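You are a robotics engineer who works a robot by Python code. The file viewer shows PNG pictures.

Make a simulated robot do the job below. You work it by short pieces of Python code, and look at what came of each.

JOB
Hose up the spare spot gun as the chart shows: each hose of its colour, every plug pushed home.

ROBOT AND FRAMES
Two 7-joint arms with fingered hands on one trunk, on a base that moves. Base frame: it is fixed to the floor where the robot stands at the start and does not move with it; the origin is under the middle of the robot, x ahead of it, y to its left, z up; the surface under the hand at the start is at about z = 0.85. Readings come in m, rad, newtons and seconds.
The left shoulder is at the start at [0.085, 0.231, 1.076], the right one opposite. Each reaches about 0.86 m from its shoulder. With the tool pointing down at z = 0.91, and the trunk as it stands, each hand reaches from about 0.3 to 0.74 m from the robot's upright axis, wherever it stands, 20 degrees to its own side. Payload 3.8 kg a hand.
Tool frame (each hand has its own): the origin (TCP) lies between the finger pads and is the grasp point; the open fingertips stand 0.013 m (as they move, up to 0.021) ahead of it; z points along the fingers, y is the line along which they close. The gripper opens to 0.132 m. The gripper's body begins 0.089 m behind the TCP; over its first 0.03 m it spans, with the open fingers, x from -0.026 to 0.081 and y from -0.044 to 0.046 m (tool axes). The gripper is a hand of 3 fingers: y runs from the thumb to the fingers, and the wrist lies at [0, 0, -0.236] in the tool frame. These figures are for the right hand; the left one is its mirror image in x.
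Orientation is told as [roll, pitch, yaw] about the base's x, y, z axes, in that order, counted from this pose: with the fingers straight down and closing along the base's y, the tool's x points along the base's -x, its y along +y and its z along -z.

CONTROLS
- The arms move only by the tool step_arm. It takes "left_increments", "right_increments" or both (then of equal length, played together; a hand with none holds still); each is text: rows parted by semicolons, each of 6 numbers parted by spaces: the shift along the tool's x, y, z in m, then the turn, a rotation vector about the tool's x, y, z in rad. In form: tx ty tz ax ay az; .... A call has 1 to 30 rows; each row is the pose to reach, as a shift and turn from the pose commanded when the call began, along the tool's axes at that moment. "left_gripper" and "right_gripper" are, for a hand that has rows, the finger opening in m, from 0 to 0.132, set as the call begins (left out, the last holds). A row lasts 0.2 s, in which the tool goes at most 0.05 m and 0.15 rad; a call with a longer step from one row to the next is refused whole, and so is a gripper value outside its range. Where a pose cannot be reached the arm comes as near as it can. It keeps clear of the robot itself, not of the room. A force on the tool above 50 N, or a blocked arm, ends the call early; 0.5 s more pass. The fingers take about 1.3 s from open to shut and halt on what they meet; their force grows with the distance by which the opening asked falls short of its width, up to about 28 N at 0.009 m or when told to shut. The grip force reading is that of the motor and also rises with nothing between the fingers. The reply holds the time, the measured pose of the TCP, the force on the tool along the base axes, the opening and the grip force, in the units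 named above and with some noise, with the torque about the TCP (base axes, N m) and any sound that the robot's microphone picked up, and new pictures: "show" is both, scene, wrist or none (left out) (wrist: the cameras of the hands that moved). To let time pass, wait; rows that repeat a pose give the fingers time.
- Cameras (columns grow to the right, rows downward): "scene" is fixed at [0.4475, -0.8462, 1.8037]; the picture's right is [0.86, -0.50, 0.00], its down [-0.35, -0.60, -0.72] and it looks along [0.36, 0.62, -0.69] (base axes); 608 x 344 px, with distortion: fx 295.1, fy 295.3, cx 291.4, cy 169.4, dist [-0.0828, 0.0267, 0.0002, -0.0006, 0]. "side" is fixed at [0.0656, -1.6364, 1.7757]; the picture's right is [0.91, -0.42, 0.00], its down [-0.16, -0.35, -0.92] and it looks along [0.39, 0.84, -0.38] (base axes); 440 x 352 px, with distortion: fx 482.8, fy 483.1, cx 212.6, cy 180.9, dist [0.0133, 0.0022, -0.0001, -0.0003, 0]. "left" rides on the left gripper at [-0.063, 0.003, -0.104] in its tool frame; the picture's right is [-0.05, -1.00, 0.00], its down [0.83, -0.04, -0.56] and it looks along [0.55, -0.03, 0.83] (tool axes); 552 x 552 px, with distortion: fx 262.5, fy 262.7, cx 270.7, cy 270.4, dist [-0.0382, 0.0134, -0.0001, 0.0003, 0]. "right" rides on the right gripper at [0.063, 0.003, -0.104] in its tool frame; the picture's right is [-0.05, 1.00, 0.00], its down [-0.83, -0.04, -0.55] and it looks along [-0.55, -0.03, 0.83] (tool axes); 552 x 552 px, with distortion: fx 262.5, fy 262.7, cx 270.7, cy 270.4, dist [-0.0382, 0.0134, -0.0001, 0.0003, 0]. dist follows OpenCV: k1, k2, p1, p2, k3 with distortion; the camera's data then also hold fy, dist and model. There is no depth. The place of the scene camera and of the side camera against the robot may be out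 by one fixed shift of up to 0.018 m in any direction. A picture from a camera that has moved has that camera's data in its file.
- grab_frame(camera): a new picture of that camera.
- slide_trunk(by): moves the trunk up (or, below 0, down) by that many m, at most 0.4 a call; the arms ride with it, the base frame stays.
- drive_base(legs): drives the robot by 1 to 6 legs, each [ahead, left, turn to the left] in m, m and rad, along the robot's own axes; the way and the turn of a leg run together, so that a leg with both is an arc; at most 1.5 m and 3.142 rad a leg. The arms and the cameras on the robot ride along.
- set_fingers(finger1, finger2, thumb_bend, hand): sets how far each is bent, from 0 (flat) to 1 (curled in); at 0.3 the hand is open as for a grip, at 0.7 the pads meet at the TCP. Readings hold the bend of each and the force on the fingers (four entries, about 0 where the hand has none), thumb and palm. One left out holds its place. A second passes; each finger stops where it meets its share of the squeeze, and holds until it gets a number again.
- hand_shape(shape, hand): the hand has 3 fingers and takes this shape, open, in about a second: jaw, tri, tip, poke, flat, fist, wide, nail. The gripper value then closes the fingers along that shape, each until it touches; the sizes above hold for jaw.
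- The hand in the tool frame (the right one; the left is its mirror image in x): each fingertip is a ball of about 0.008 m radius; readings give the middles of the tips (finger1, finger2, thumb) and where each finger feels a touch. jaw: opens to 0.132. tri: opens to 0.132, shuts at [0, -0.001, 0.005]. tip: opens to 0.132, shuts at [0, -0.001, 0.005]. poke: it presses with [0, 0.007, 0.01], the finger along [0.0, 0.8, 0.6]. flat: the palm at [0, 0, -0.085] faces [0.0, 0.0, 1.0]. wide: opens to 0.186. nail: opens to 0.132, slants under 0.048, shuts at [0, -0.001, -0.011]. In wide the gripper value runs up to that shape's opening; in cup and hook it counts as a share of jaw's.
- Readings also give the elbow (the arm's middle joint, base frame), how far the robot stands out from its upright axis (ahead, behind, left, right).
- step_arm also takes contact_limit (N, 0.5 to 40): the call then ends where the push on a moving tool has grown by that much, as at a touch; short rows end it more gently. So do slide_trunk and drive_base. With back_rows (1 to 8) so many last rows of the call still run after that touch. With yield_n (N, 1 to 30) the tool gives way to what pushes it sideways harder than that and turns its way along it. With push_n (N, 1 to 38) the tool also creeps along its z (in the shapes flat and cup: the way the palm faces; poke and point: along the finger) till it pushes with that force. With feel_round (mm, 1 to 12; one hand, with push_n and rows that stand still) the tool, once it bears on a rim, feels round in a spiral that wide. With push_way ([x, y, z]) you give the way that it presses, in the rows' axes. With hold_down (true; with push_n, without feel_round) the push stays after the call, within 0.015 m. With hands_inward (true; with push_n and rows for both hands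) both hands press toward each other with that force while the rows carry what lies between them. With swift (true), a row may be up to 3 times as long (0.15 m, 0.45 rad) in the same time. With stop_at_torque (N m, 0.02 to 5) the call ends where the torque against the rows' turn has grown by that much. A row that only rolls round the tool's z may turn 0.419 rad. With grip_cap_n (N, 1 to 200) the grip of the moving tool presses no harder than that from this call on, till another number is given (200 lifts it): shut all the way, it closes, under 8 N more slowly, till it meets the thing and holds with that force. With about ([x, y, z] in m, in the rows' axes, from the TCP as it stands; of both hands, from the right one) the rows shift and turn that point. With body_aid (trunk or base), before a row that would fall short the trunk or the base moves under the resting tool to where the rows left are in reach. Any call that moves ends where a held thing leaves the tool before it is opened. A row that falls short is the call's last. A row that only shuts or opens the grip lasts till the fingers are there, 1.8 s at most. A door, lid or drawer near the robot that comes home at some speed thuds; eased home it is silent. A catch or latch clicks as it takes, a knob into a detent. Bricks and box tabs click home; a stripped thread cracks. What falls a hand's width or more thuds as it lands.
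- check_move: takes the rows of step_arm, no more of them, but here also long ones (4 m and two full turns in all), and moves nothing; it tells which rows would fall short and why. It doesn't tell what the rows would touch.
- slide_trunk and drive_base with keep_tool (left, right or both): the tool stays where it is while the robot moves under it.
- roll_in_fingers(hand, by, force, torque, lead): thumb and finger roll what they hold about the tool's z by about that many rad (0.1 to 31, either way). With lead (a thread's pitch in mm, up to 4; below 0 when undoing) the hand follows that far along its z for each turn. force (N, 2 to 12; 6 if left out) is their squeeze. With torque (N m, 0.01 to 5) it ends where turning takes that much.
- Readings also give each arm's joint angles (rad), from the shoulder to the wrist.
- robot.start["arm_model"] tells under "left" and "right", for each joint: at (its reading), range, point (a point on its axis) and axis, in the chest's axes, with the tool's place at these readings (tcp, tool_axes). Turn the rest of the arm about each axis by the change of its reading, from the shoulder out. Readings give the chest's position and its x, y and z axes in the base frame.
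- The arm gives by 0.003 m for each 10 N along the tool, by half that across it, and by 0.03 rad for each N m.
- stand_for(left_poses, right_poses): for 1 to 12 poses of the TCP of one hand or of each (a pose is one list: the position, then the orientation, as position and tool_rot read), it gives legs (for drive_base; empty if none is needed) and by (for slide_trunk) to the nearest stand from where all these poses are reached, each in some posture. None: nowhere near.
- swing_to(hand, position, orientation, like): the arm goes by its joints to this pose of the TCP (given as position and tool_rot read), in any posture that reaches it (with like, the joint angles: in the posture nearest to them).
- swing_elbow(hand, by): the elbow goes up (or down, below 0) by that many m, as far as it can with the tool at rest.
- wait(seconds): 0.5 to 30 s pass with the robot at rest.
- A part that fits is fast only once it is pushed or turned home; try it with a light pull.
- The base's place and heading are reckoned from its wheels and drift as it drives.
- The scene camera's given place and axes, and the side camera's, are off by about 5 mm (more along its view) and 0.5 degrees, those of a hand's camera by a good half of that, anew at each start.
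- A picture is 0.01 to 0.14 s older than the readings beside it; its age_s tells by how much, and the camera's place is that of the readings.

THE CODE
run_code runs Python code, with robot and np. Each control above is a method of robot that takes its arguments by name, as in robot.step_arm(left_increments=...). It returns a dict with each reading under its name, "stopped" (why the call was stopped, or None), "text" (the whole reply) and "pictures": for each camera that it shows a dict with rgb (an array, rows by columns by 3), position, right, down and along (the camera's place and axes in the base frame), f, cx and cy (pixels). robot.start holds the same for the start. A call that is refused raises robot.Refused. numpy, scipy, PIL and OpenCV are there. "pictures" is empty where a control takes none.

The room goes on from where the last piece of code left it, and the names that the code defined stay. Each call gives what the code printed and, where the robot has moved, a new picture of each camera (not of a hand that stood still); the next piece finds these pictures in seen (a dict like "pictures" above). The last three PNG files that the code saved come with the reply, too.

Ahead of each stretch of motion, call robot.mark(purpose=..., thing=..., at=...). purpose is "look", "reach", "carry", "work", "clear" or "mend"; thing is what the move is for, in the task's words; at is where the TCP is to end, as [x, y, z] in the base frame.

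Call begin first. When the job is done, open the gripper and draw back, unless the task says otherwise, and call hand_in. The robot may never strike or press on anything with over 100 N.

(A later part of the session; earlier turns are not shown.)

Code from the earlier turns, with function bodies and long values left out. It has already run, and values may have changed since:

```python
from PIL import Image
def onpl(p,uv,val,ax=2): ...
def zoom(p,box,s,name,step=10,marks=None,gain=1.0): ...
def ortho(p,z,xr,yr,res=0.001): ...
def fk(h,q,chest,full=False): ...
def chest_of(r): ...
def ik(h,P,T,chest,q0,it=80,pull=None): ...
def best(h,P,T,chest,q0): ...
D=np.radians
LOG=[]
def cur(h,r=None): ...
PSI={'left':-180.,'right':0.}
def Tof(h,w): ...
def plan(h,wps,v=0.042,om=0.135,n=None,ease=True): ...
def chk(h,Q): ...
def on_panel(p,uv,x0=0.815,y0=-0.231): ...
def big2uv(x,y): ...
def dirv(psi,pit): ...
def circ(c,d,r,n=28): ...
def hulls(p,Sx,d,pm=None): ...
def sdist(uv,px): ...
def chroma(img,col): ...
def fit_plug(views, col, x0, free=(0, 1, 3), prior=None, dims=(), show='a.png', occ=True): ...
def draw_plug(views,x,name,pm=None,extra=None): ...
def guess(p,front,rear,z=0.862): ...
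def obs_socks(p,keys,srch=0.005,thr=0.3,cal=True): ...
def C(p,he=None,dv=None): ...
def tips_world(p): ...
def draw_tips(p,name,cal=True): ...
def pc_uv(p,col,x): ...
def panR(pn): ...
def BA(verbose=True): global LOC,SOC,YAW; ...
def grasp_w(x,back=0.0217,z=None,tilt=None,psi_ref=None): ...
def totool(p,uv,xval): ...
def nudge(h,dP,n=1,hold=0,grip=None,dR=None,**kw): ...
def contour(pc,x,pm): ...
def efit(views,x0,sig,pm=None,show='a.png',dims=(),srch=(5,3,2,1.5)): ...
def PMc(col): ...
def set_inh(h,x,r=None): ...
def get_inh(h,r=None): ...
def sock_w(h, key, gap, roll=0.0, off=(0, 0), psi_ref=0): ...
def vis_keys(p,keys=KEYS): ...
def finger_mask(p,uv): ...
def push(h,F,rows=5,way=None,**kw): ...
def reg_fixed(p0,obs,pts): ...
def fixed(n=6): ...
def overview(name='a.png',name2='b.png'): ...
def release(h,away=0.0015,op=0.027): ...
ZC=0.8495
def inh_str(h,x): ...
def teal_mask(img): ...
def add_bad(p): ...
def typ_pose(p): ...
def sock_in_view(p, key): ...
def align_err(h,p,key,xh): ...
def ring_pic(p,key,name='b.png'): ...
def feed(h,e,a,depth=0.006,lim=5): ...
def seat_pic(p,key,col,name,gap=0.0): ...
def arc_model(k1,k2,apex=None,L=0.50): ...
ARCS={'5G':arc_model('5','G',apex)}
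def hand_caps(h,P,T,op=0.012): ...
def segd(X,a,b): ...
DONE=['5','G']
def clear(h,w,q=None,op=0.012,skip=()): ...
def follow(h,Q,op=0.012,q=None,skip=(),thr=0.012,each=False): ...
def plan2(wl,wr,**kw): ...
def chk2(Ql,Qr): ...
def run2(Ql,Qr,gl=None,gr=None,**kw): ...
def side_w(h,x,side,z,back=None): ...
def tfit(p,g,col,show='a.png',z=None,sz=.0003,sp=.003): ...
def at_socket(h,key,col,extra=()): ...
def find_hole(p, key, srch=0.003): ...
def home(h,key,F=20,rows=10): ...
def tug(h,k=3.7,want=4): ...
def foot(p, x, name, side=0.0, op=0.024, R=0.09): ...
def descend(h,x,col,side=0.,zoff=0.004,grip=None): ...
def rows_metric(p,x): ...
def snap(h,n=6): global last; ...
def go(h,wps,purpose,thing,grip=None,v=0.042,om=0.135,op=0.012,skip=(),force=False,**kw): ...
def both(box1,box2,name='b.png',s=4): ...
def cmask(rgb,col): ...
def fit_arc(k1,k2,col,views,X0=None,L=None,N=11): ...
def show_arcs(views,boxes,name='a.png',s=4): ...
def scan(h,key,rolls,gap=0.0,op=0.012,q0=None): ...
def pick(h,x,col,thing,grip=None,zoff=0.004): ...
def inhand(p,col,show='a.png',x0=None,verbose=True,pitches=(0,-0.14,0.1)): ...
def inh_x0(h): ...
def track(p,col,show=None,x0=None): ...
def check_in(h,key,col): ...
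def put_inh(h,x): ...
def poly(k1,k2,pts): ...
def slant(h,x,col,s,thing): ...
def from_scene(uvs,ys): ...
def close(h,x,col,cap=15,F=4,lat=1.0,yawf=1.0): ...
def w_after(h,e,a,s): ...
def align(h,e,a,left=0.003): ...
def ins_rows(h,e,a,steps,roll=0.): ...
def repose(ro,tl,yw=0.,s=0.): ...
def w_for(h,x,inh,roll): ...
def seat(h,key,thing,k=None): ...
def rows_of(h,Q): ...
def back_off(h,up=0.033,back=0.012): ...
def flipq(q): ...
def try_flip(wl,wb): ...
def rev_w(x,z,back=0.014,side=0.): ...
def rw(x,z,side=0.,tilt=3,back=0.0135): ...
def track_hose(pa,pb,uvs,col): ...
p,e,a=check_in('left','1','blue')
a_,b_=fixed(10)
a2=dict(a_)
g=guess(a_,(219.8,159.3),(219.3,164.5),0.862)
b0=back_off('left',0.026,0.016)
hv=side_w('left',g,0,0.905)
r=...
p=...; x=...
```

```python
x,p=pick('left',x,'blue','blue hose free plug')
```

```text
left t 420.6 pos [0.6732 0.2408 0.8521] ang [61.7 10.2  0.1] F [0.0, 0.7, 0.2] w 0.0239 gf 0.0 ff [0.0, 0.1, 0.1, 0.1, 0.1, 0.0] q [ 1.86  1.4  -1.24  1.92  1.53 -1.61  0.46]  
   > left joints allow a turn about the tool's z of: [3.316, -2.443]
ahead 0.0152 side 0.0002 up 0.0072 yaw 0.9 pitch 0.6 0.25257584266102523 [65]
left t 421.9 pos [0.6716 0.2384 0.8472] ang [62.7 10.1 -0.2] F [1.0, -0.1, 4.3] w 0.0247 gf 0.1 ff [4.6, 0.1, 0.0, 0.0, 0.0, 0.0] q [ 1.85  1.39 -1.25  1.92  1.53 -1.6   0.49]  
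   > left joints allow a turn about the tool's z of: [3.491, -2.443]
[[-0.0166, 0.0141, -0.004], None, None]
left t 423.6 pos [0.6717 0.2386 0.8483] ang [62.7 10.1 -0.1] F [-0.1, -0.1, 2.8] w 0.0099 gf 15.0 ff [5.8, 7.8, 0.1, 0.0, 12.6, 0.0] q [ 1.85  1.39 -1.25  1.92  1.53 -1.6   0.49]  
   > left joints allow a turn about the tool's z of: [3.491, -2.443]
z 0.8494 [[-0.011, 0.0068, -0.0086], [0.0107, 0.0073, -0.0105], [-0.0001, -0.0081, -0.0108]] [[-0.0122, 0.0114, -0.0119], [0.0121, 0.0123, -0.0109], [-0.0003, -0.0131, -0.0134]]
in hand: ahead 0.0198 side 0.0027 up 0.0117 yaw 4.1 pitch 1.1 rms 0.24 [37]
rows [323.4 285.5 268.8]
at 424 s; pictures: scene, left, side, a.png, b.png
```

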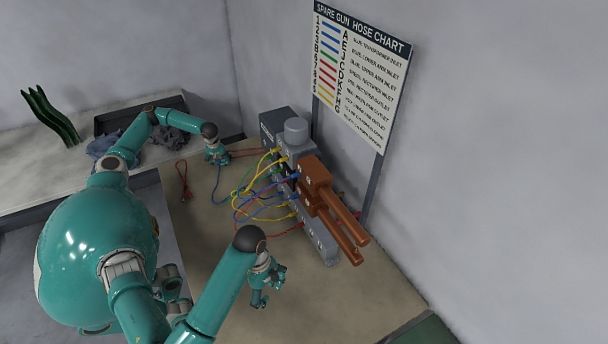

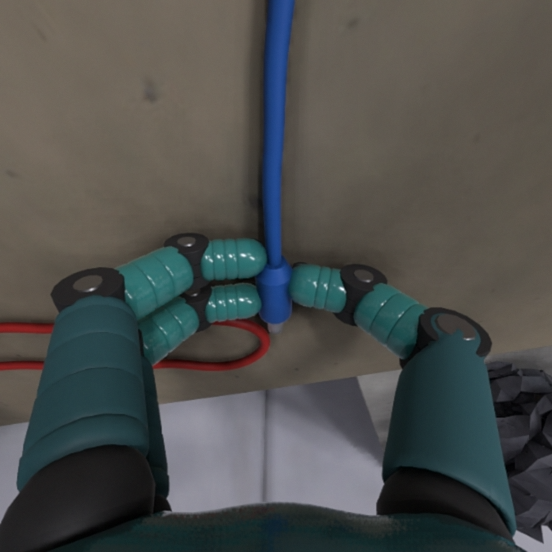

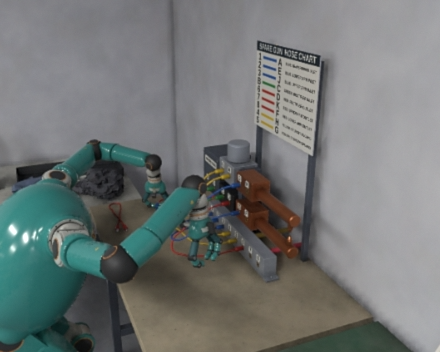

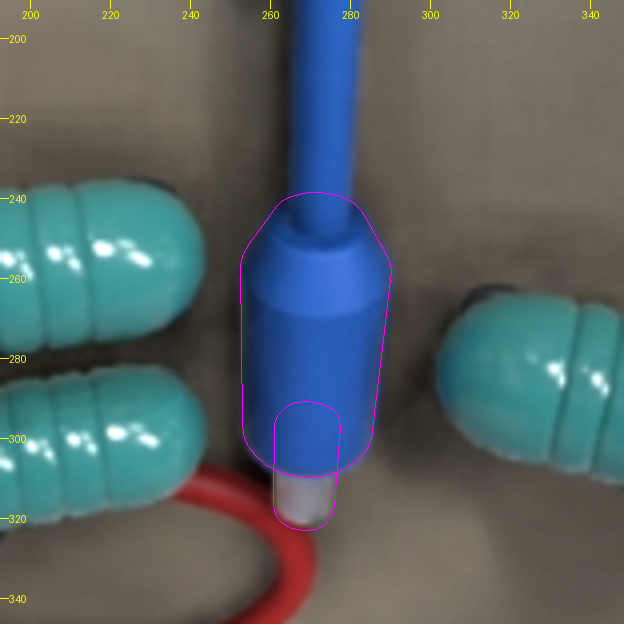

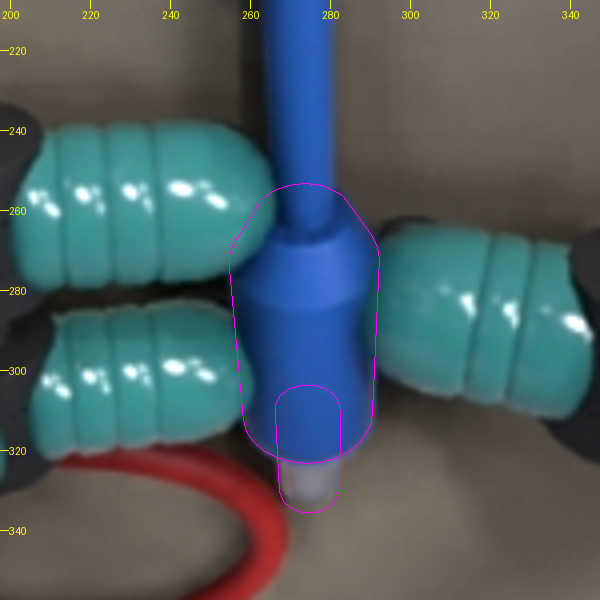

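```python
wA=sock_w('left','A',0.028,-12);print(wA.round(3))
wl=[[0.671,0.237,0.868,62,10,0],[0.70,0.185,0.945,36,10,-3],[0.755,0.10,0.995,4,10,-10],wA]
r=go('left',wl,'carry','blue hose to socket A',v=0.032)
if r:
    a_,b_=both((150,90,330,260),(110,120,280,290),s=5,name='c.png')
    p,e,a=at_socket('left','A','blue')
```

```text
[  0.793   0.065   1.001  -7.498   9.8   -12.   ]
closest: {} q [ 2.13  0.94 -1.08  1.24  1.7  -1.65 -0.86] ik err 0.0000
left t 428.6 pos [0.7917 0.0645 0.9995] ang [ -7.5   9.5 -11.8] F [0.2, 0.3, 0.3] w 0.0094 gf 15.1 ff [4.4, 7.3, 0.1, 0.0, 12.0, 0.0] q [ 2.12  0.93 -1.05  1.24  1.69 -1.67 -0.86]  
   > left joints allow a turn about the tool's z of: [2.094, -3.84]
in hand: ahead 0.0198 side 0.0024 up 0.0090 yaw 3.7 pitch -2.8 rms 0.15 [23]

hole [278.4 347.1] 0.04 vs [279.2 347.9]
err [0.0139 0.0035 0.0055] [1.2376 4.0315]
at 429 s; pictures: scene, left, side, c.png, a.png, b.png
```

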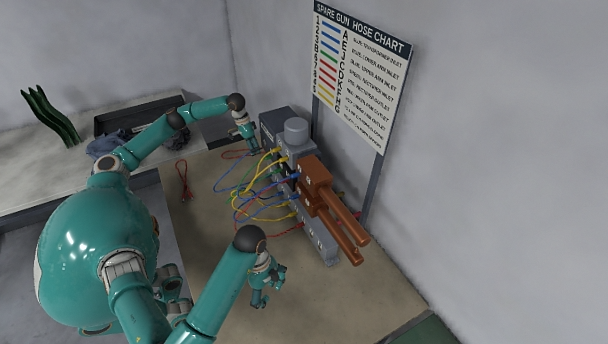

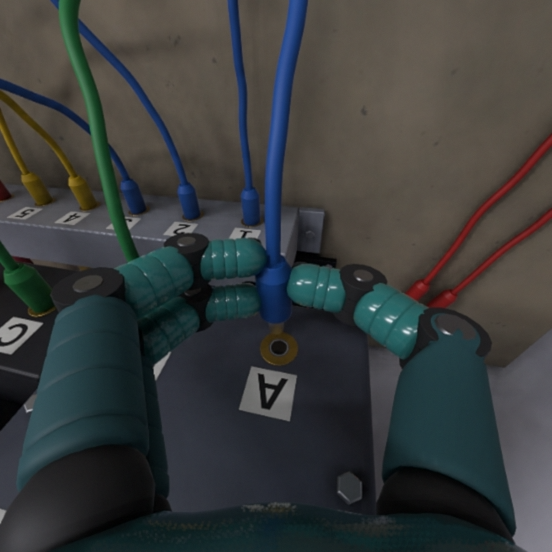

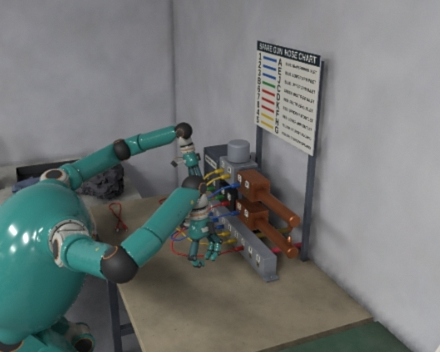

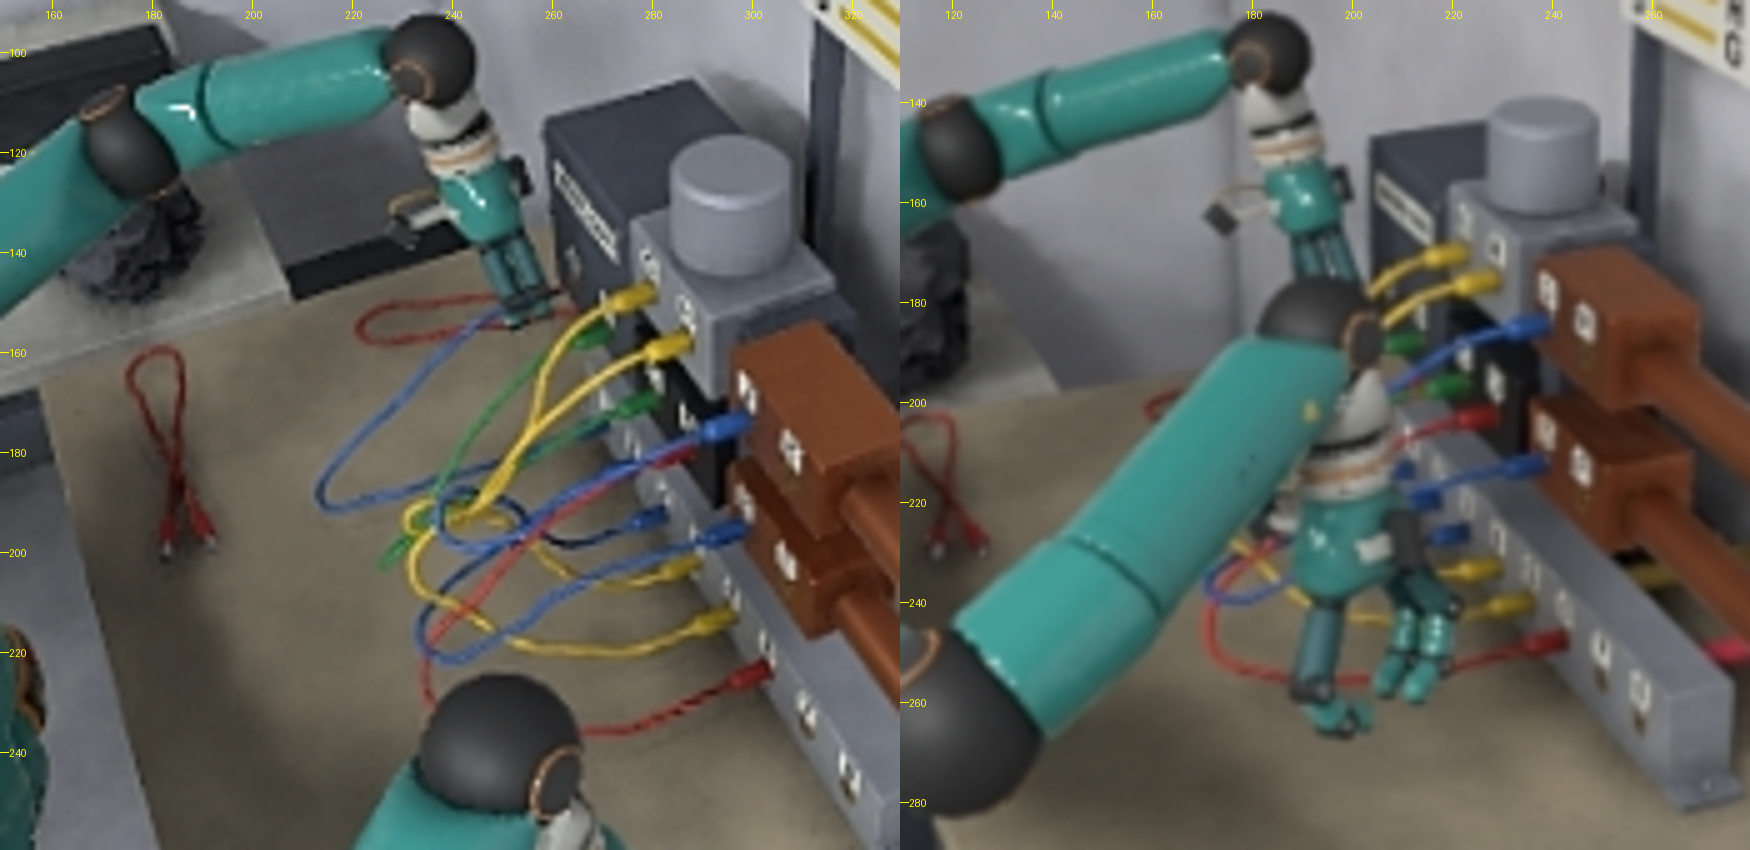

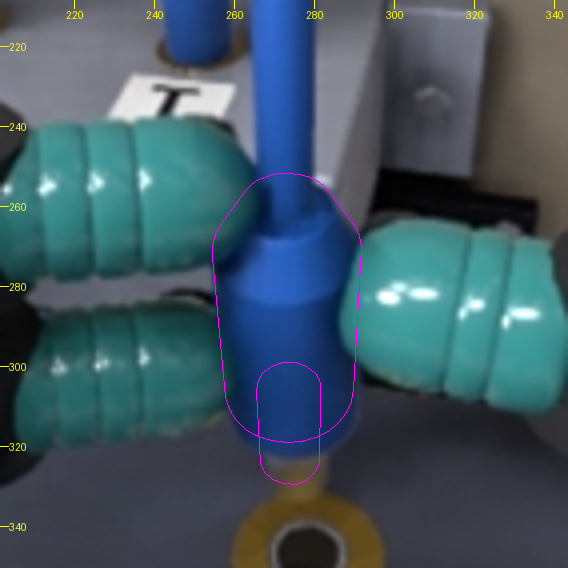

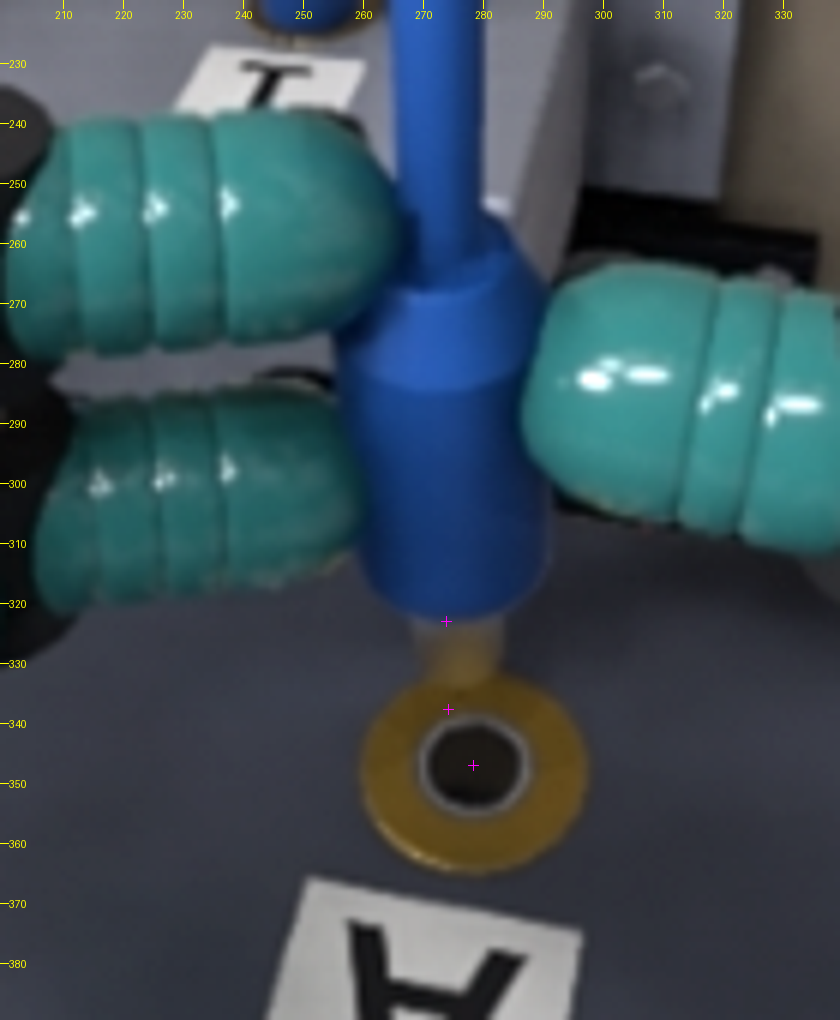

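```python
xh=track(p,'blue','a.png',x0=[0.0198,0.0029,0.0114,D(4.3),D(1.2)]);e,a=align_err('left',p,'A',xh);print(e,a);ring_pic(p,'A')
```

```text
in hand: ahead 0.0201 side 0.0029 up 0.0110 yaw 4.8 pitch 0.9 rms 0.27 [37]
[0.0135 0.002  0.0026] [-0.5934  0.5829]
at 429 s; pictures: a.png, b.png
```

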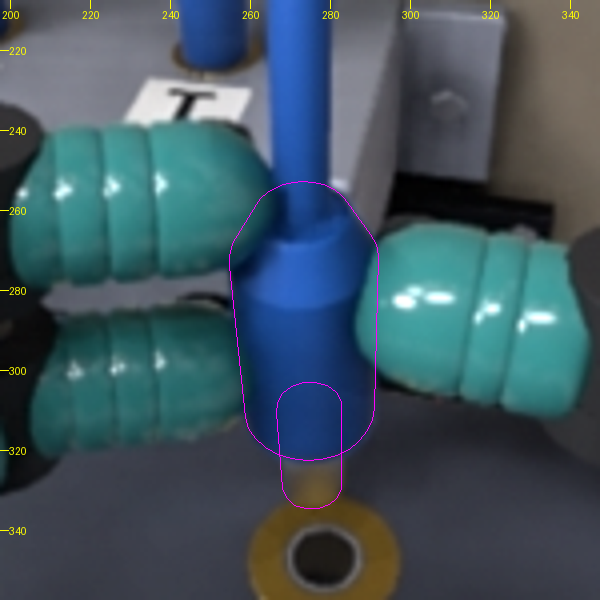

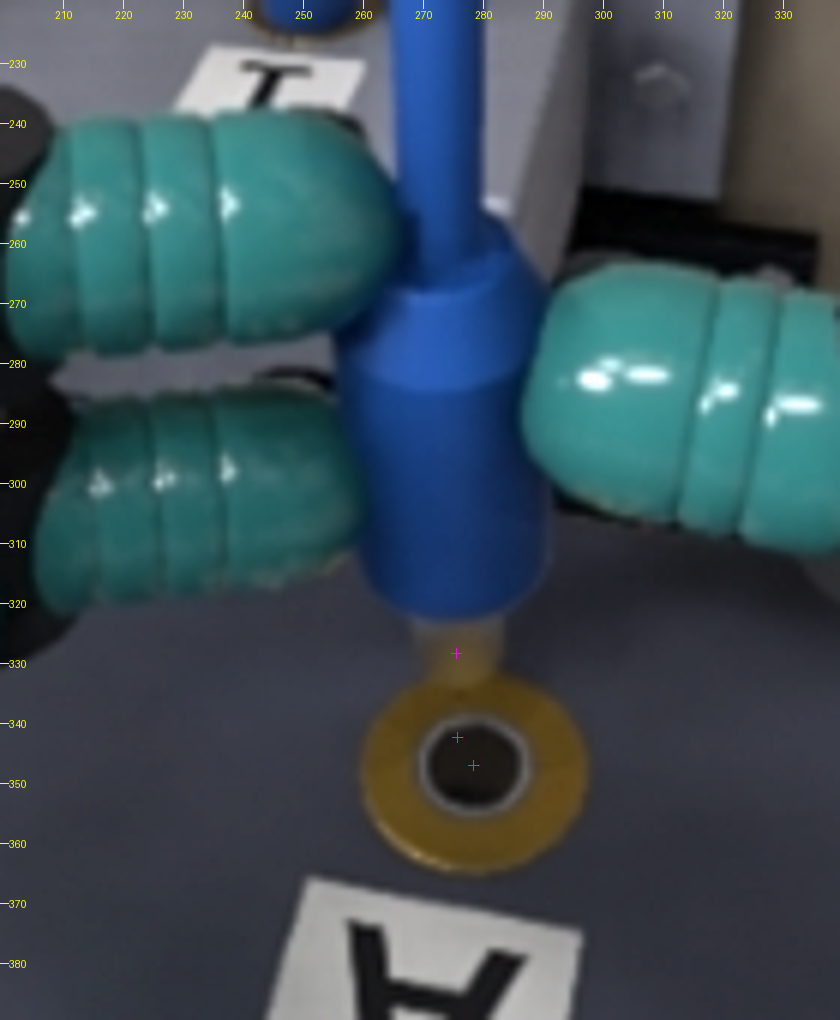

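```python
robot.mark(purpose='work',thing='blue hose plug into socket A',at=[float(v) for v in sock_w('left','A',0,-12)[:3]])
r=feed('left',e,a,depth=0.0085)
p,e,a=check_in('left','A','blue')
if e[0]<-0.004 and abs(e[1])<0.0015 and abs(e[2])<0.0015 and np.abs(a).max()<4:
    ok=seat('left','A','blue',k=2.3);print(ok,DONE)
```

```text
left t 430.7 pos [0.8125 0.0655 1.0027] ang [ -8.4  10.3 -11.6] F [1.1, -1.0, 0.0] w 0.0089 gf 14.7 ff [4.4, 7.4, 0.1, 0.0, 11.2, 0.1] q [ 2.14  0.88 -1.06  1.12  1.66 -1.67 -0.94] STOP stopped in row 6 (left hand): the force on the tool changed by as much as was asked; the commanded pose now lies on the row's line, as far along as the tool got
   > left joints allow a turn about the tool's z of: [1.92, -4.014]
   > stopped in row 6 (left hand): the force on the tool changed by as much as was asked; the commanded pose now lies on the row's line, as far along as the tool got
in hand: ahead 0.0199 side 0.0029 up 0.0111 yaw 4.1 pitch 0.2 rms 0.26 [35]
ring [274.1 318.6] 0.21 err [-0.007  -0.0001 -0.0006] [0.8862 0.3757]
left t 432.9 pos [0.8228 0.0653 1.0013] ang [ -8.5  10.1 -11.6] F [-17.1, 1.1, -2.2] w 0.0089 gf 14.8 ff [7.6, 6.8, 0.0, 0.1, 12.8, 0.0] q [ 2.15  0.84 -1.06  1.02  1.65 -1.67 -1.  ]  
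   > left joints allow a turn about the tool's z of: [1.92, -4.014]
   > heard: snap
[-11.17, 0.75, -1.08] [0.0, -0.23, 0.04] [[-0.0085, 0.0064, -0.0104], [0.0103, 0.0067, -0.0089], [0.0009, -0.0083, -0.0105]]
left t 433.6 pos [0.8203 0.0643 1.0024] ang [ -8.4  10.4 -11.7] F [3.4, -1.3, -2.8] w 0.0086 gf 15.0 ff [3.9, 7.5, 0.0, 0.0, 11.1, 0.1] q [ 2.15  0.86 -1.06  1.06  1.65 -1.67 -0.97]  
   > left joints allow a turn about the tool's z of: [1.92, -4.014]
pull 3.5 N
left t 434.9 pos [0.8193 0.0666 1.003 ] ang [ -8.3  10.3 -11.7] F [-0.6, -0.3, 0.1] w 0.0233 gf 0.0 ff [0.1, 0.0, 0.0, 0.0, 0.0, 0.0] q [ 2.15  0.86 -1.06  1.06  1.65 -1.67 -0.97]  
   > left joints allow a turn about the tool's z of: [1.92, -4.014]
True ['5', 'G', '6', 'D', '4', 'H', 'J', '3', 'E', '2', 'C', 'B', '1', 'A']
at 435 s; pictures: scene, left, side, a.png, b.png
```

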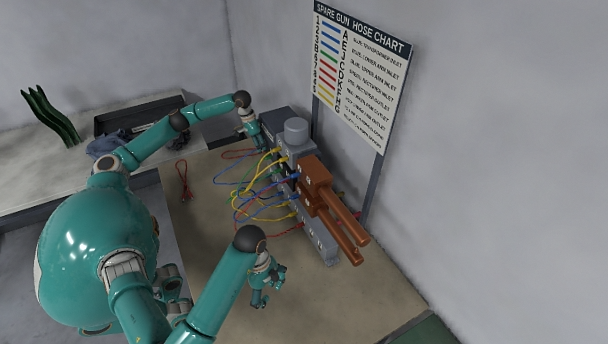

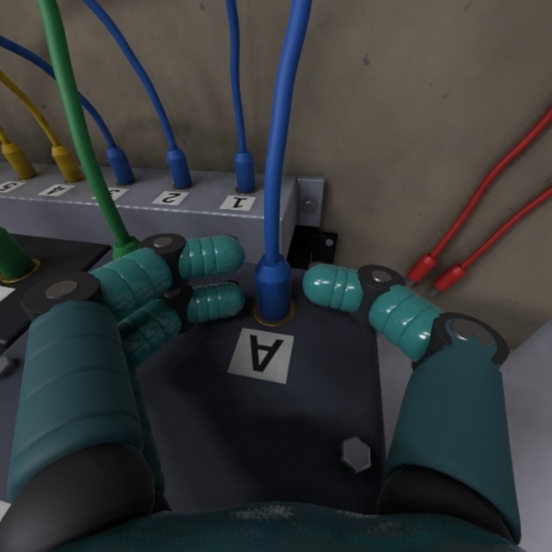

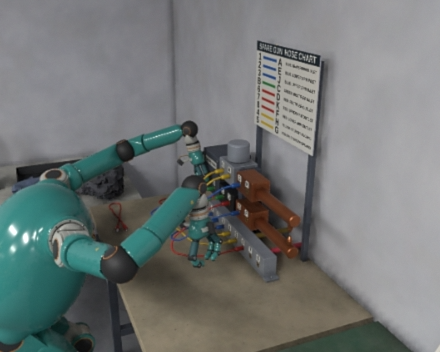

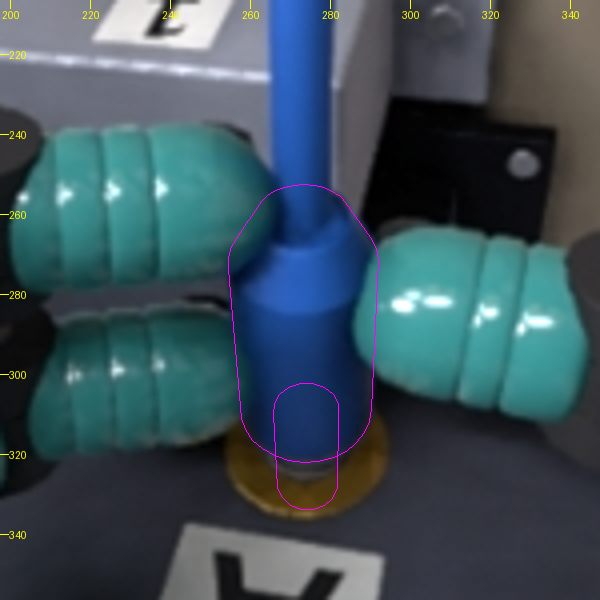

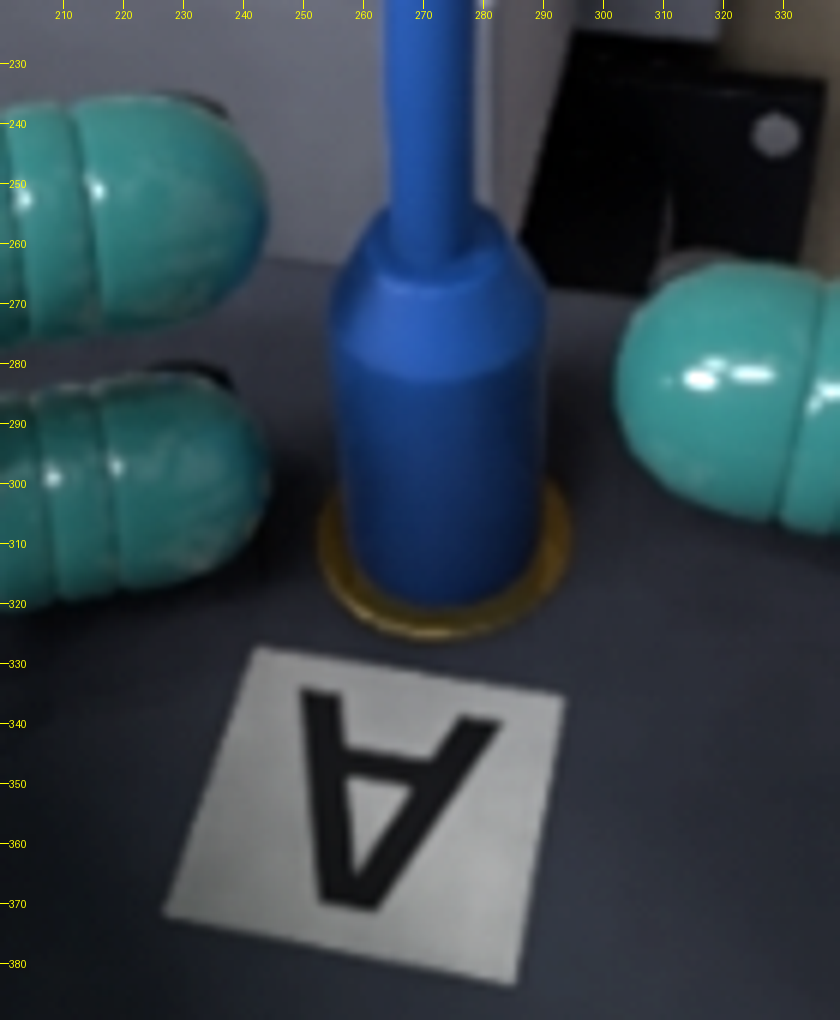

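```python
a_,b_=fixed(10);pl=snap('left')
X0=poly('1','A',[[0.70,0.025,0.885],[0.62,0.035,0.89],[0.575,0.045,0.915],[0.62,0.075,0.955],[0.70,0.075,0.99]])
ARCS['1A']=fit_arc('1','A','blue',[a_,b_,C(pl)],X0,L=0.5,N=15)
show_arcs([a_,C(pl)],[np.array((200,140,330,270)),np.array((0,0,552,552))],'c.png')
r3a=tfit(pl,guess(C(pl),(412,277),(434,256),0.862),'red',show='a.png',sz=0.0007,sp=0.05);print(r3a[:3].round(4),np.degrees(r3a[3:]).round(1),efit.rms)
r3b=tfit(pl,guess(C(pl),(439,286),(465,267),0.862),'red',show='b.png',sz=0.0007,sp=0.05);print(r3b[:3].round(4),np.degrees(r3b[3:]).round(1),efit.rms)
c=chest_of(last);qn=np.array(last['left_joint angles'])
for nm,g in (('right plug',r3a),('left plug',r3b)):
    for tl in (10,15,20,25):
        w=np.r_[g[:2]-0.016*dirv(g[3],0)[:2],ZC,np.degrees(g[3]),tl,0];q,e=best('left',w[:3],Tof('left',w),c,qn);print(nm,tl,w.round(3),'%.4f'%e,q.round(2))
print(onpl(C(pl),(370,275),0.851),onpl(C(pl),(378,350),0.851))
```

```text
1A len 0.493 [[0.807, 0.018, 0.886], [0.757, 0.022, 0.887], [0.708, 0.026, 0.885], [0.659, 0.021, 0.88], [0.616, 0.035, 0.898], [0.586, 0.054, 0.931], [0.628, 0.072, 0.951], [0.676, 0.071, 0.964], [0.724, 0.075, 0.978], [0.769, 0.072, 0.997]]
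[0.9501 0.1831 0.8597] [-18.8   1. ] 0.10323420993228094
[0.9607 0.2121 0.8596] [-23.3   0.5] 0.1179975345321002
right plug 10 [  0.935   0.188   0.85  -18.834  10.      0.   ] 0.0233 [ 2.08  0.51 -1.25  0.06  1.56 -1.44 -1.9 ]
right plug 15 [  0.935   0.188   0.85  -18.834  15.      0.   ] 0.0031 [ 2.04  0.6  -1.2   0.24  1.53 -1.36 -1.82]
right plug 20 [  0.935   0.188   0.85  -18.834  20.      0.   ] 0.0001 [ 1.92  0.76 -1.03  0.63  1.38 -1.32 -1.63]
right plug 25 [  0.935   0.188   0.85  -18.834  25.      0.   ] 0.0001 [ 1.85  0.86 -1.01  0.84  1.36 -1.24 -1.53]
left plug 10 [  0.946   0.218   0.85  -23.259  10.      0.   ] 0.0363 [ 2.06  0.55 -1.24  0.06  1.57 -1.44 -2.02]
left plug 15 [  0.946   0.218   0.85  -23.259  15.      0.   ] 0.0207 [ 2.05  0.59 -1.23  0.11  1.61 -1.36 -2.02]
left plug 20 [  0.946   0.218   0.85  -23.259  20.      0.   ] 0.0010 [ 2.02  0.64 -1.18  0.19  1.6  -1.29 -2.  ]
left plug 25 [  0.946   0.218   0.85  -23.259  25.      0.   ] 0.0001 [ 1.86  0.82 -0.95  0.63  1.4  -1.25 -1.79]
[0.9609 0.1396 0.851 ] [1.1179 0.1761 0.851 ]
at 435 s; pictures: c.png, a.png, b.png
```

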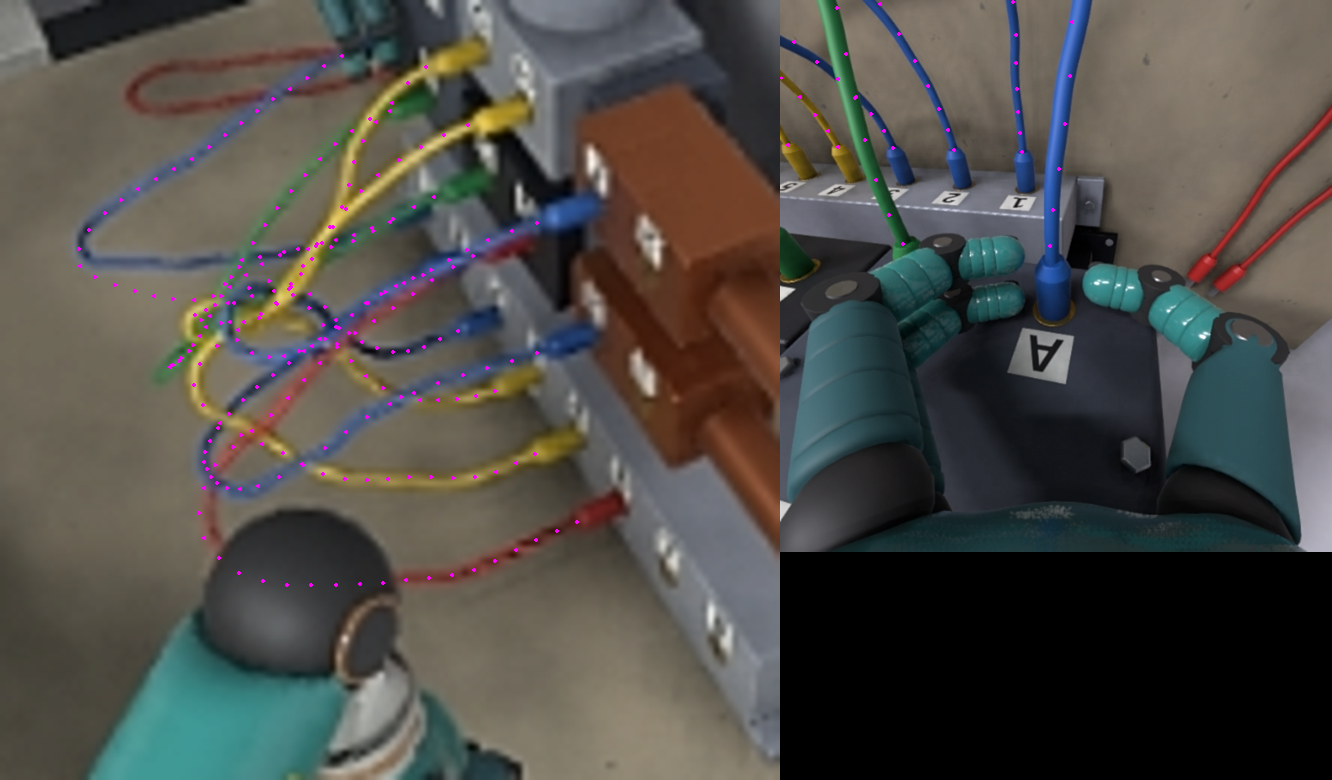

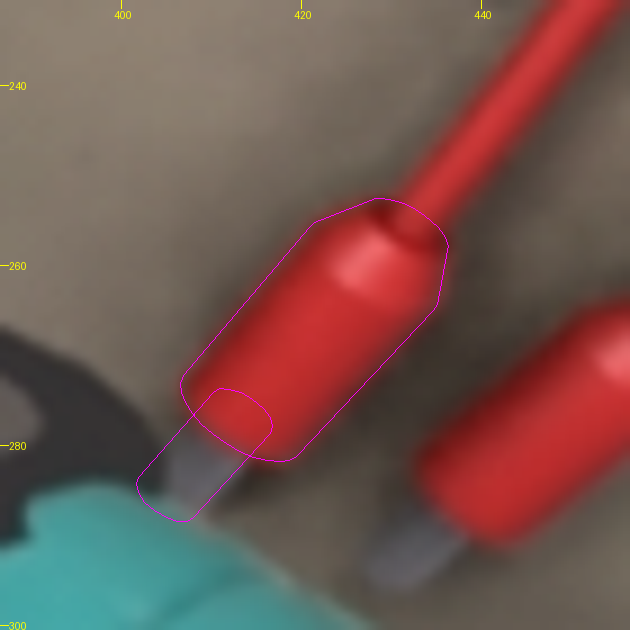

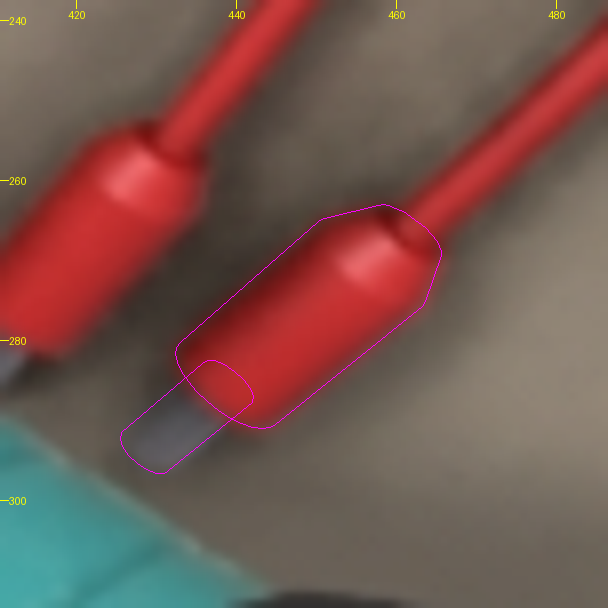

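```python
for nm,g in (('right plug',r3a),('left plug',r3b)):
  for tl in (10,14):
    w=np.r_[g[:2]-0.016*dirv(g[3],0)[:2],ZC,np.degrees(g[3]),tl,0]
    Q=np.array([[0.78,0.14,1.03,-10,10,-8],[0.85,0.24,0.95,-20,tl,0],w])
    t=chk('left',Q);print(nm,tl,t.split('\n')[0][:420])
print([ (l['time'],l['chest position'],l['chest axes'][0],l['trunk travel left (down, up)']) for l in LOG[:3]])
zs=sorted(set((round(l['chest position'][2],2),round(l['chest position'][0]-l['robot x, y, heading'][0],3),round(l['chest axes'][0][2],2)) for l in LOG if 'chest position' in l));print(zs[::max(1,len(zs)//12)])
```

```text
right plug 10 left hand would fall short: row 3 (row 3: the arm is stretched; short by 0.042 m and 0.0 rad; no clear posture reaches the last pose from here; it does with the base 0.1 m ahead and 0.0 to the left; it does with the tool turned by [0.227, -0.471, 0.07] rad about the base axes; with body_aid the robot looks for a place from which the rows are in reach)
right plug 14 left hand would fall short: row 3 (row 3: the arm is stretched; short by 0.015 m and 0.0 rad; the last pose is in reach with the trunk moved by -0.1 m; with body_aid the robot looks for a place from which the rows are in reach)
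left plug 10 left hand would fall short: row 3 (row 3: the arm is stretched; short by 0.058 m and 0.017 rad; no clear posture reaches the last pose from here; it does with the base 0.1 m ahead and 0.0 to the left; it does with the tool turned by [0.192, -0.489, 0.07] rad about the base axes; with body_aid the robot looks for a place from which the rows are in reach)
left plug 14 left hand would fall short: row 3 (row 3: the arm is stretched; short by 0.036 m and 0.017 rad; no clear posture reaches the last pose from here; it does with the base 0.1 m ahead and 0.0 to the left; it does with the tool turned by [0.175, -0.489, 0.087] rad about the base axes; with body_aid the robot looks for a place from which the rows are in reach)
[(1.8, [0.2043, -0.0503, 1.0528], [0.8769, 0.0013, -0.4806], [-0.355, 0.127]), (6.4, [0.2041, -0.0502, 1.0528], [0.8772, 0.0012, -0.4801], [-0.355, 0.127]), (10.5, [0.2033, -0.0503, 1.0514], [0.8762, 0.0012, -0.482], [-0.355, 0.127])]
[(1.05, 0.043, -0.49), (1.05, 0.043, -0.48), (1.05, 0.044, -0.49), (1.05, 0.044, -0.48), (1.05, 0.045, -0.49), (1.05, 0.045, -0.48), (1.05, 0.046, -0.49), (1.05, 0.046, -0.48), (1.05, 0.047, -0.49), (1.05, 0.047, -0.48), (1.05, 0.048, -0.49), (1.05, 0.048, -0.48), (1.06, 0.045, -0.48)]
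at 435 s; pictures: scene, side
```

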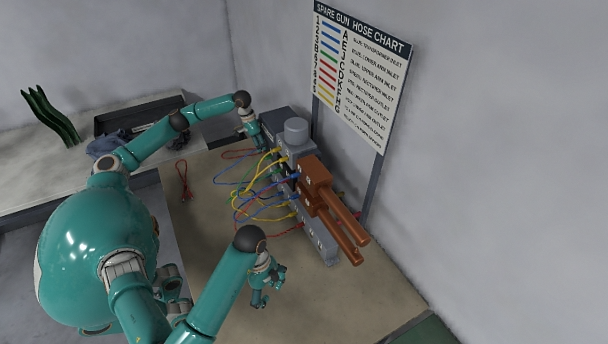

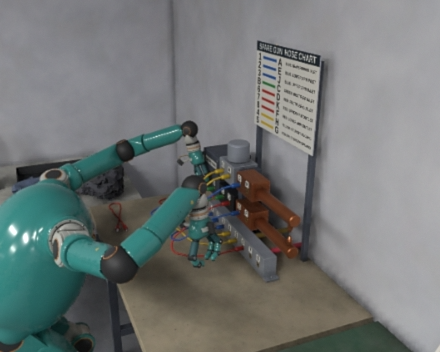

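```python
i1=np.array(zoom(a_,(165,150,205,210),14,None,step=5,gain=1.6));i2=np.array(zoom(b_,(98,185,138,245),14,None,step=5,gain=1.5))
Image.fromarray(np.hstack([i1,i2])).save('b.png')
gb=guess(a_,(183,197.5),(184,191),0.862);ga=guess(a_,(191,197),(187.5,191),0.862)
print(gb[:3].round(4),np.degrees(gb[3]),ga[:3].round(4),np.degrees(ga[3]))
apex=onpl(a_,(221.3,155),0.854);print('red3 apex',apex.round(4))
hvL=np.r_[apex[:2]+[0.003,0.0],0.905,-92,6,0]
wl=[back_off('left',0.033,0.012),[0.765,0.16,1.04,-25,10,-8],[0.715,0.25,0.97,-65,8,0],hvL]
PSI['right']=-60;BACK=0.0172
hvR=side_w('right',gb,0,0.905)
wr=[[0.49,-0.33,1.04,-75,10,0],[0.455,-0.10,1.02,-95,10,0],[0.46,0.07,0.95,-108,10,0],hvR]
Ql,Qr=plan2(wl,wr);t=chk2(Ql,Qr);print(len(Ql),t[:400])
follow('left',Ql,op=0.024,thr=0.03,skip=('A',));follow('right',Qr,op=0.024,thr=0.03)
```

```text
[0.4576 0.104  0.862 ] -112.0544116385555 [0.4876 0.0917 0.862 ] -85.45829663552743
red3 apex [0.701  0.2911 0.854 ]
18 right hand would fall short: row 9, 10, 11, 12, 13, 14, 15, 16, 17, 18 (row 9: joint 2 at its end (1 is at the shoulder); short by 0.006 m and 0.0 rad; another posture of the arm reaches the last pose; with body_aid the robot looks for a place from which the rows are in reach)
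left fingertips at the last pose, as now bent (base frame): [[0.686, 0.305, 0.913], [0.685, 0.282, 0.916], [0.726, 0.292, 
closest: {'1A': (0.014, 'tip', 0), 'pB': (0.029, 'mid', 0), 'panel': (0.012, 'tip', 0)} q [ 1.73  1.45 -0.95  1.57  1.76 -1.69 -2.61] ik err 0.0001
closest: {} q [-0.63  2.54  1.74  2.03  1.89 -1.22  2.45] ik err 0.3867
at 435 s; pictures: scene, side, b.png
```

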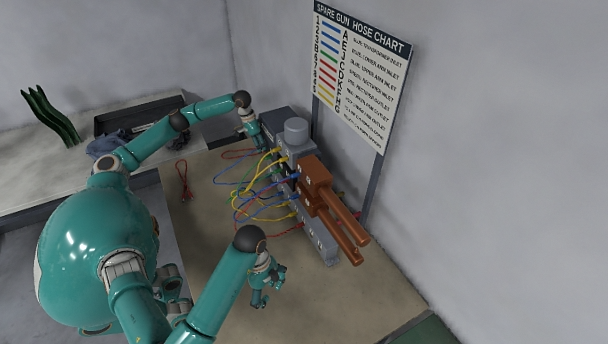

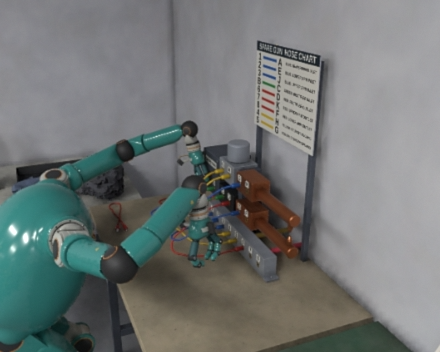

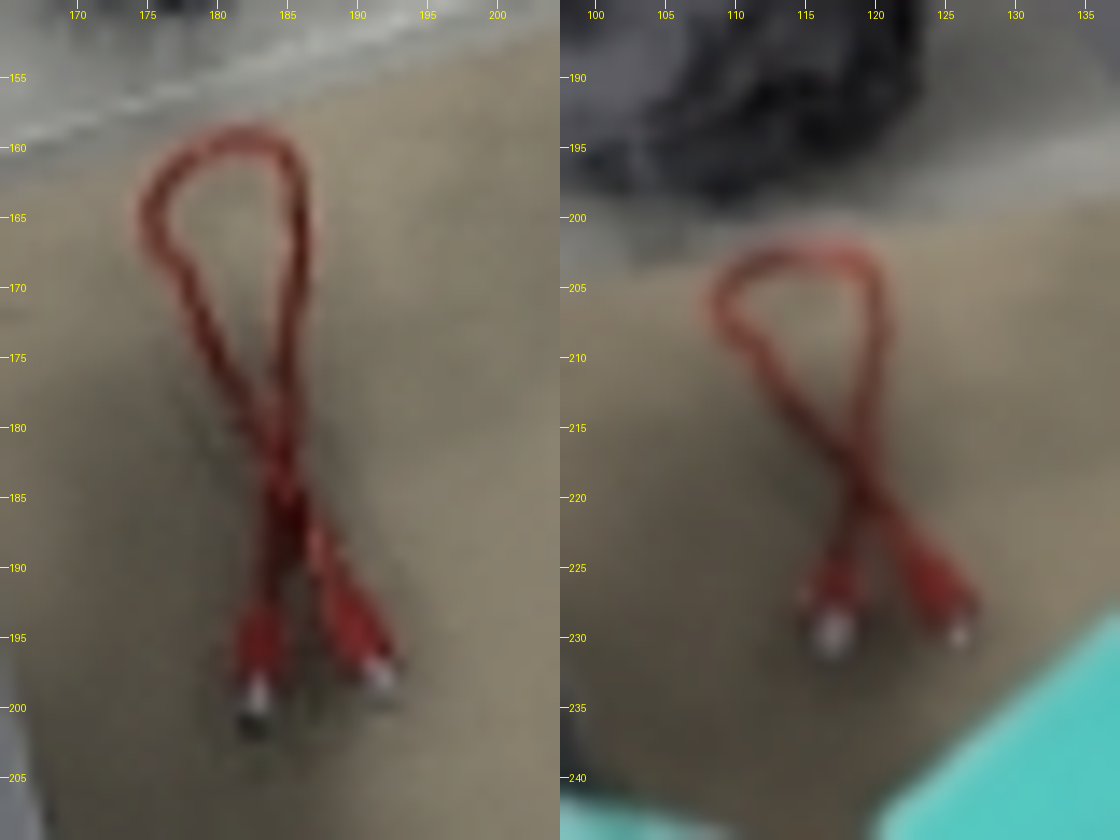

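```python
c=chest_of(last);q=np.array(last['right_joint angles']);P,T=cur('right');print(last['right_elbow'],q)
def nullwalk(h,P,T,q,sg,n=40):
    out=[];prev=None
    for k in range(n):
        p,R,pts,axs=fk(h,q,c,True);J=np.vstack([np.cross(axs,p-pts).T,0.3*axs.T]);nv=np.linalg.svd(J)[2][-1]
        if prev is None: nv=nv*np.sign(nv[0])*sg
        elif nv@prev<0: nv=-nv
        prev=nv;q,e=ik(h,P,T,c,q+0.15*nv,it=10)
        if e>1e-3: break
        out.append((q.copy(),fk(h,q,c,True)[2][3]))
    return out
for q_,el in nullwalk('right',P,T,q,1,24)[::2]: print(q_.round(2),el.round(3))
for wr in ([[0.53,-0.36,1.08,-75,10,0],[0.51,-0.15,1.07,-95,10,0],[0.48,0.05,0.97,-108,10,0],hvR],
           [[0.56,-0.40,1.12,-70,10,10],[0.55,-0.18,1.12,-90,10,5],[0.49,0.04,0.99,-108,10,0],hvR]):
    print(chk('right',plan('right',wr)).split('\n')[0][:300])
```

```text
[0.2999, -0.5954, 1.1335] [ 0.281  1.869  0.717  1.799  1.766 -1.946 -0.08 ]
[ 0.39  1.86  0.62  1.81  1.76 -1.96 -0.07] [ 0.301 -0.595  1.13 ]
[ 0.49  1.84  0.54  1.82  1.76 -1.98 -0.07] [ 0.304 -0.595  1.126]
[ 0.49  1.84  0.54  1.82  1.76 -1.98 -0.07] [ 0.304 -0.595  1.126]
[ 0.49  1.84  0.54  1.82  1.76 -1.98 -0.07] [ 0.304 -0.595  1.126]
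[ 0.49  1.84  0.54  1.82  1.76 -1.98 -0.07] [ 0.304 -0.595  1.126]
[ 0.49  1.84  0.54  1.82  1.76 -1.98 -0.07] [ 0.304 -0.595  1.126]
[ 0.49  1.84  0.54  1.82  1.76 -1.98 -0.07] [ 0.304 -0.595  1.126]
[ 0.49  1.84  0.54  1.82  1.76 -1.98 -0.07] [ 0.304 -0.595  1.126]
[ 0.49  1.84  0.54  1.82  1.76 -1.98 -0.07] [ 0.304 -0.595  1.126]
[ 0.49  1.84  0.54  1.82  1.76 -1.98 -0.07] [ 0.304 -0.595  1.126]
[ 0.49  1.84  0.54  1.82  1.76 -1.98 -0.07] [ 0.304 -0.595  1.126]
[ 0.49  1.84  0.54  1.82  1.76 -1.98 -0.07] [ 0.304 -0.595  1.126]
right hand would fall short: row 9, 10, 11, 12, 13, 14, 15, 16, 17, 18 (row 9: joint 2 at its end (1 is at the shoulder); short by 0.038 m and 0.052 rad; another posture of the arm reaches the last pose; with body_aid the robot looks for a place from which the rows are in reach)
right hand would fall short: row 9, 10, 11, 12, 13, 14, 15, 16, 17, 18, 19, 20 (row 9: joint 2 at its end (1 is at the shoulder); short by 0.016 m and 0.017 rad; another posture of the arm reaches the last pose; with body_aid the robot looks for a place from which the rows are in reach)
at 435 s; pictures: scene, side
```

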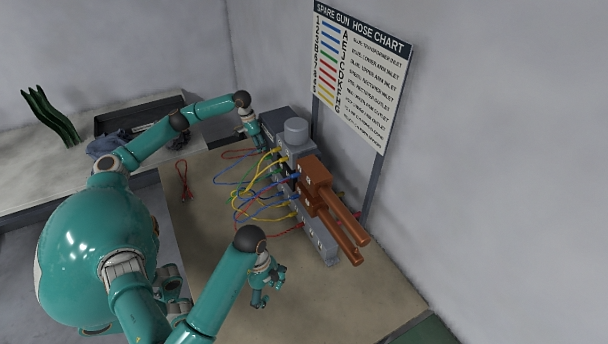

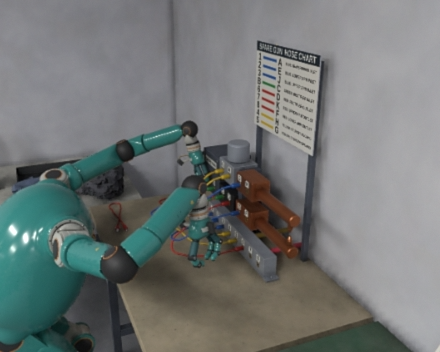

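```python
q=np.array(last['right_joint angles'])
for wb in ([0.50,-0.33,1.04,-78,10,0],[0.47,-0.15,1.03,-92,10,0],[0.46,0.0,1.0,-102,10,0]):
    wb=np.array(wb,float);q2,e2=best('right',wb[:3],Tof('right',wb),c,np.array([2.3,1.6,-1.3,2.2,1.9,-1.5,1.0]))
    Ps=np.array([fk('right',q+(q2-q)*t,c,True)[0] for t in np.linspace(0,1,11)])
    print(q2.round(2),'%.4f'%e2,'dev %.3f'%segd(Ps,P,wb[:3]).max());print(Ps.round(2).tolist())
```

```text
[ 2.77  1.67 -1.59  2.26  2.15 -1.88  0.96] 0.0000 dev 0.041
[[0.57, -0.52, 1.02], [0.57, -0.5, 1.02], [0.57, -0.48, 1.01], [0.57, -0.45, 1.01], [0.57, -0.43, 1.01], [0.56, -0.4, 1.01], [0.56, -0.38, 1.02], [0.55, -0.36, 1.02], [0.53, -0.35, 1.03], [0.52, -0.33, 1.03], [0.5, -0.33, 1.04]]
[ 2.61  1.06 -1.31  2.17  2.28 -1.74  1.74] 0.0002 dev 0.078
[[0.57, -0.52, 1.02], [0.57, -0.5, 1.0], [0.58, -0.46, 0.99], [0.59, -0.41, 0.98], [0.59, -0.36, 0.99], [0.58, -0.3, 0.99], [0.57, -0.25, 1.0], [0.55, -0.2, 1.01], [0.52, -0.17, 1.02], [0.49, -0.15, 1.03], [0.47, -0.15, 1.03]]
[ 2.59  0.56 -1.32  1.84  2.19 -1.67  2.06] 0.0000 dev 0.116
[[0.57, -0.52, 1.02], [0.58, -0.5, 0.99], [0.59, -0.46, 0.97], [0.61, -0.4, 0.96], [0.62, -0.32, 0.96], [0.62, -0.24, 0.97], [0.6, -0.16, 0.99], [0.57, -0.1, 1.01], [0.53, -0.04, 1.02], [0.49, -0.01, 1.01], [0.46, -0.0, 1.0]]
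at 435 s; pictures: none, as the robot has not moved
```

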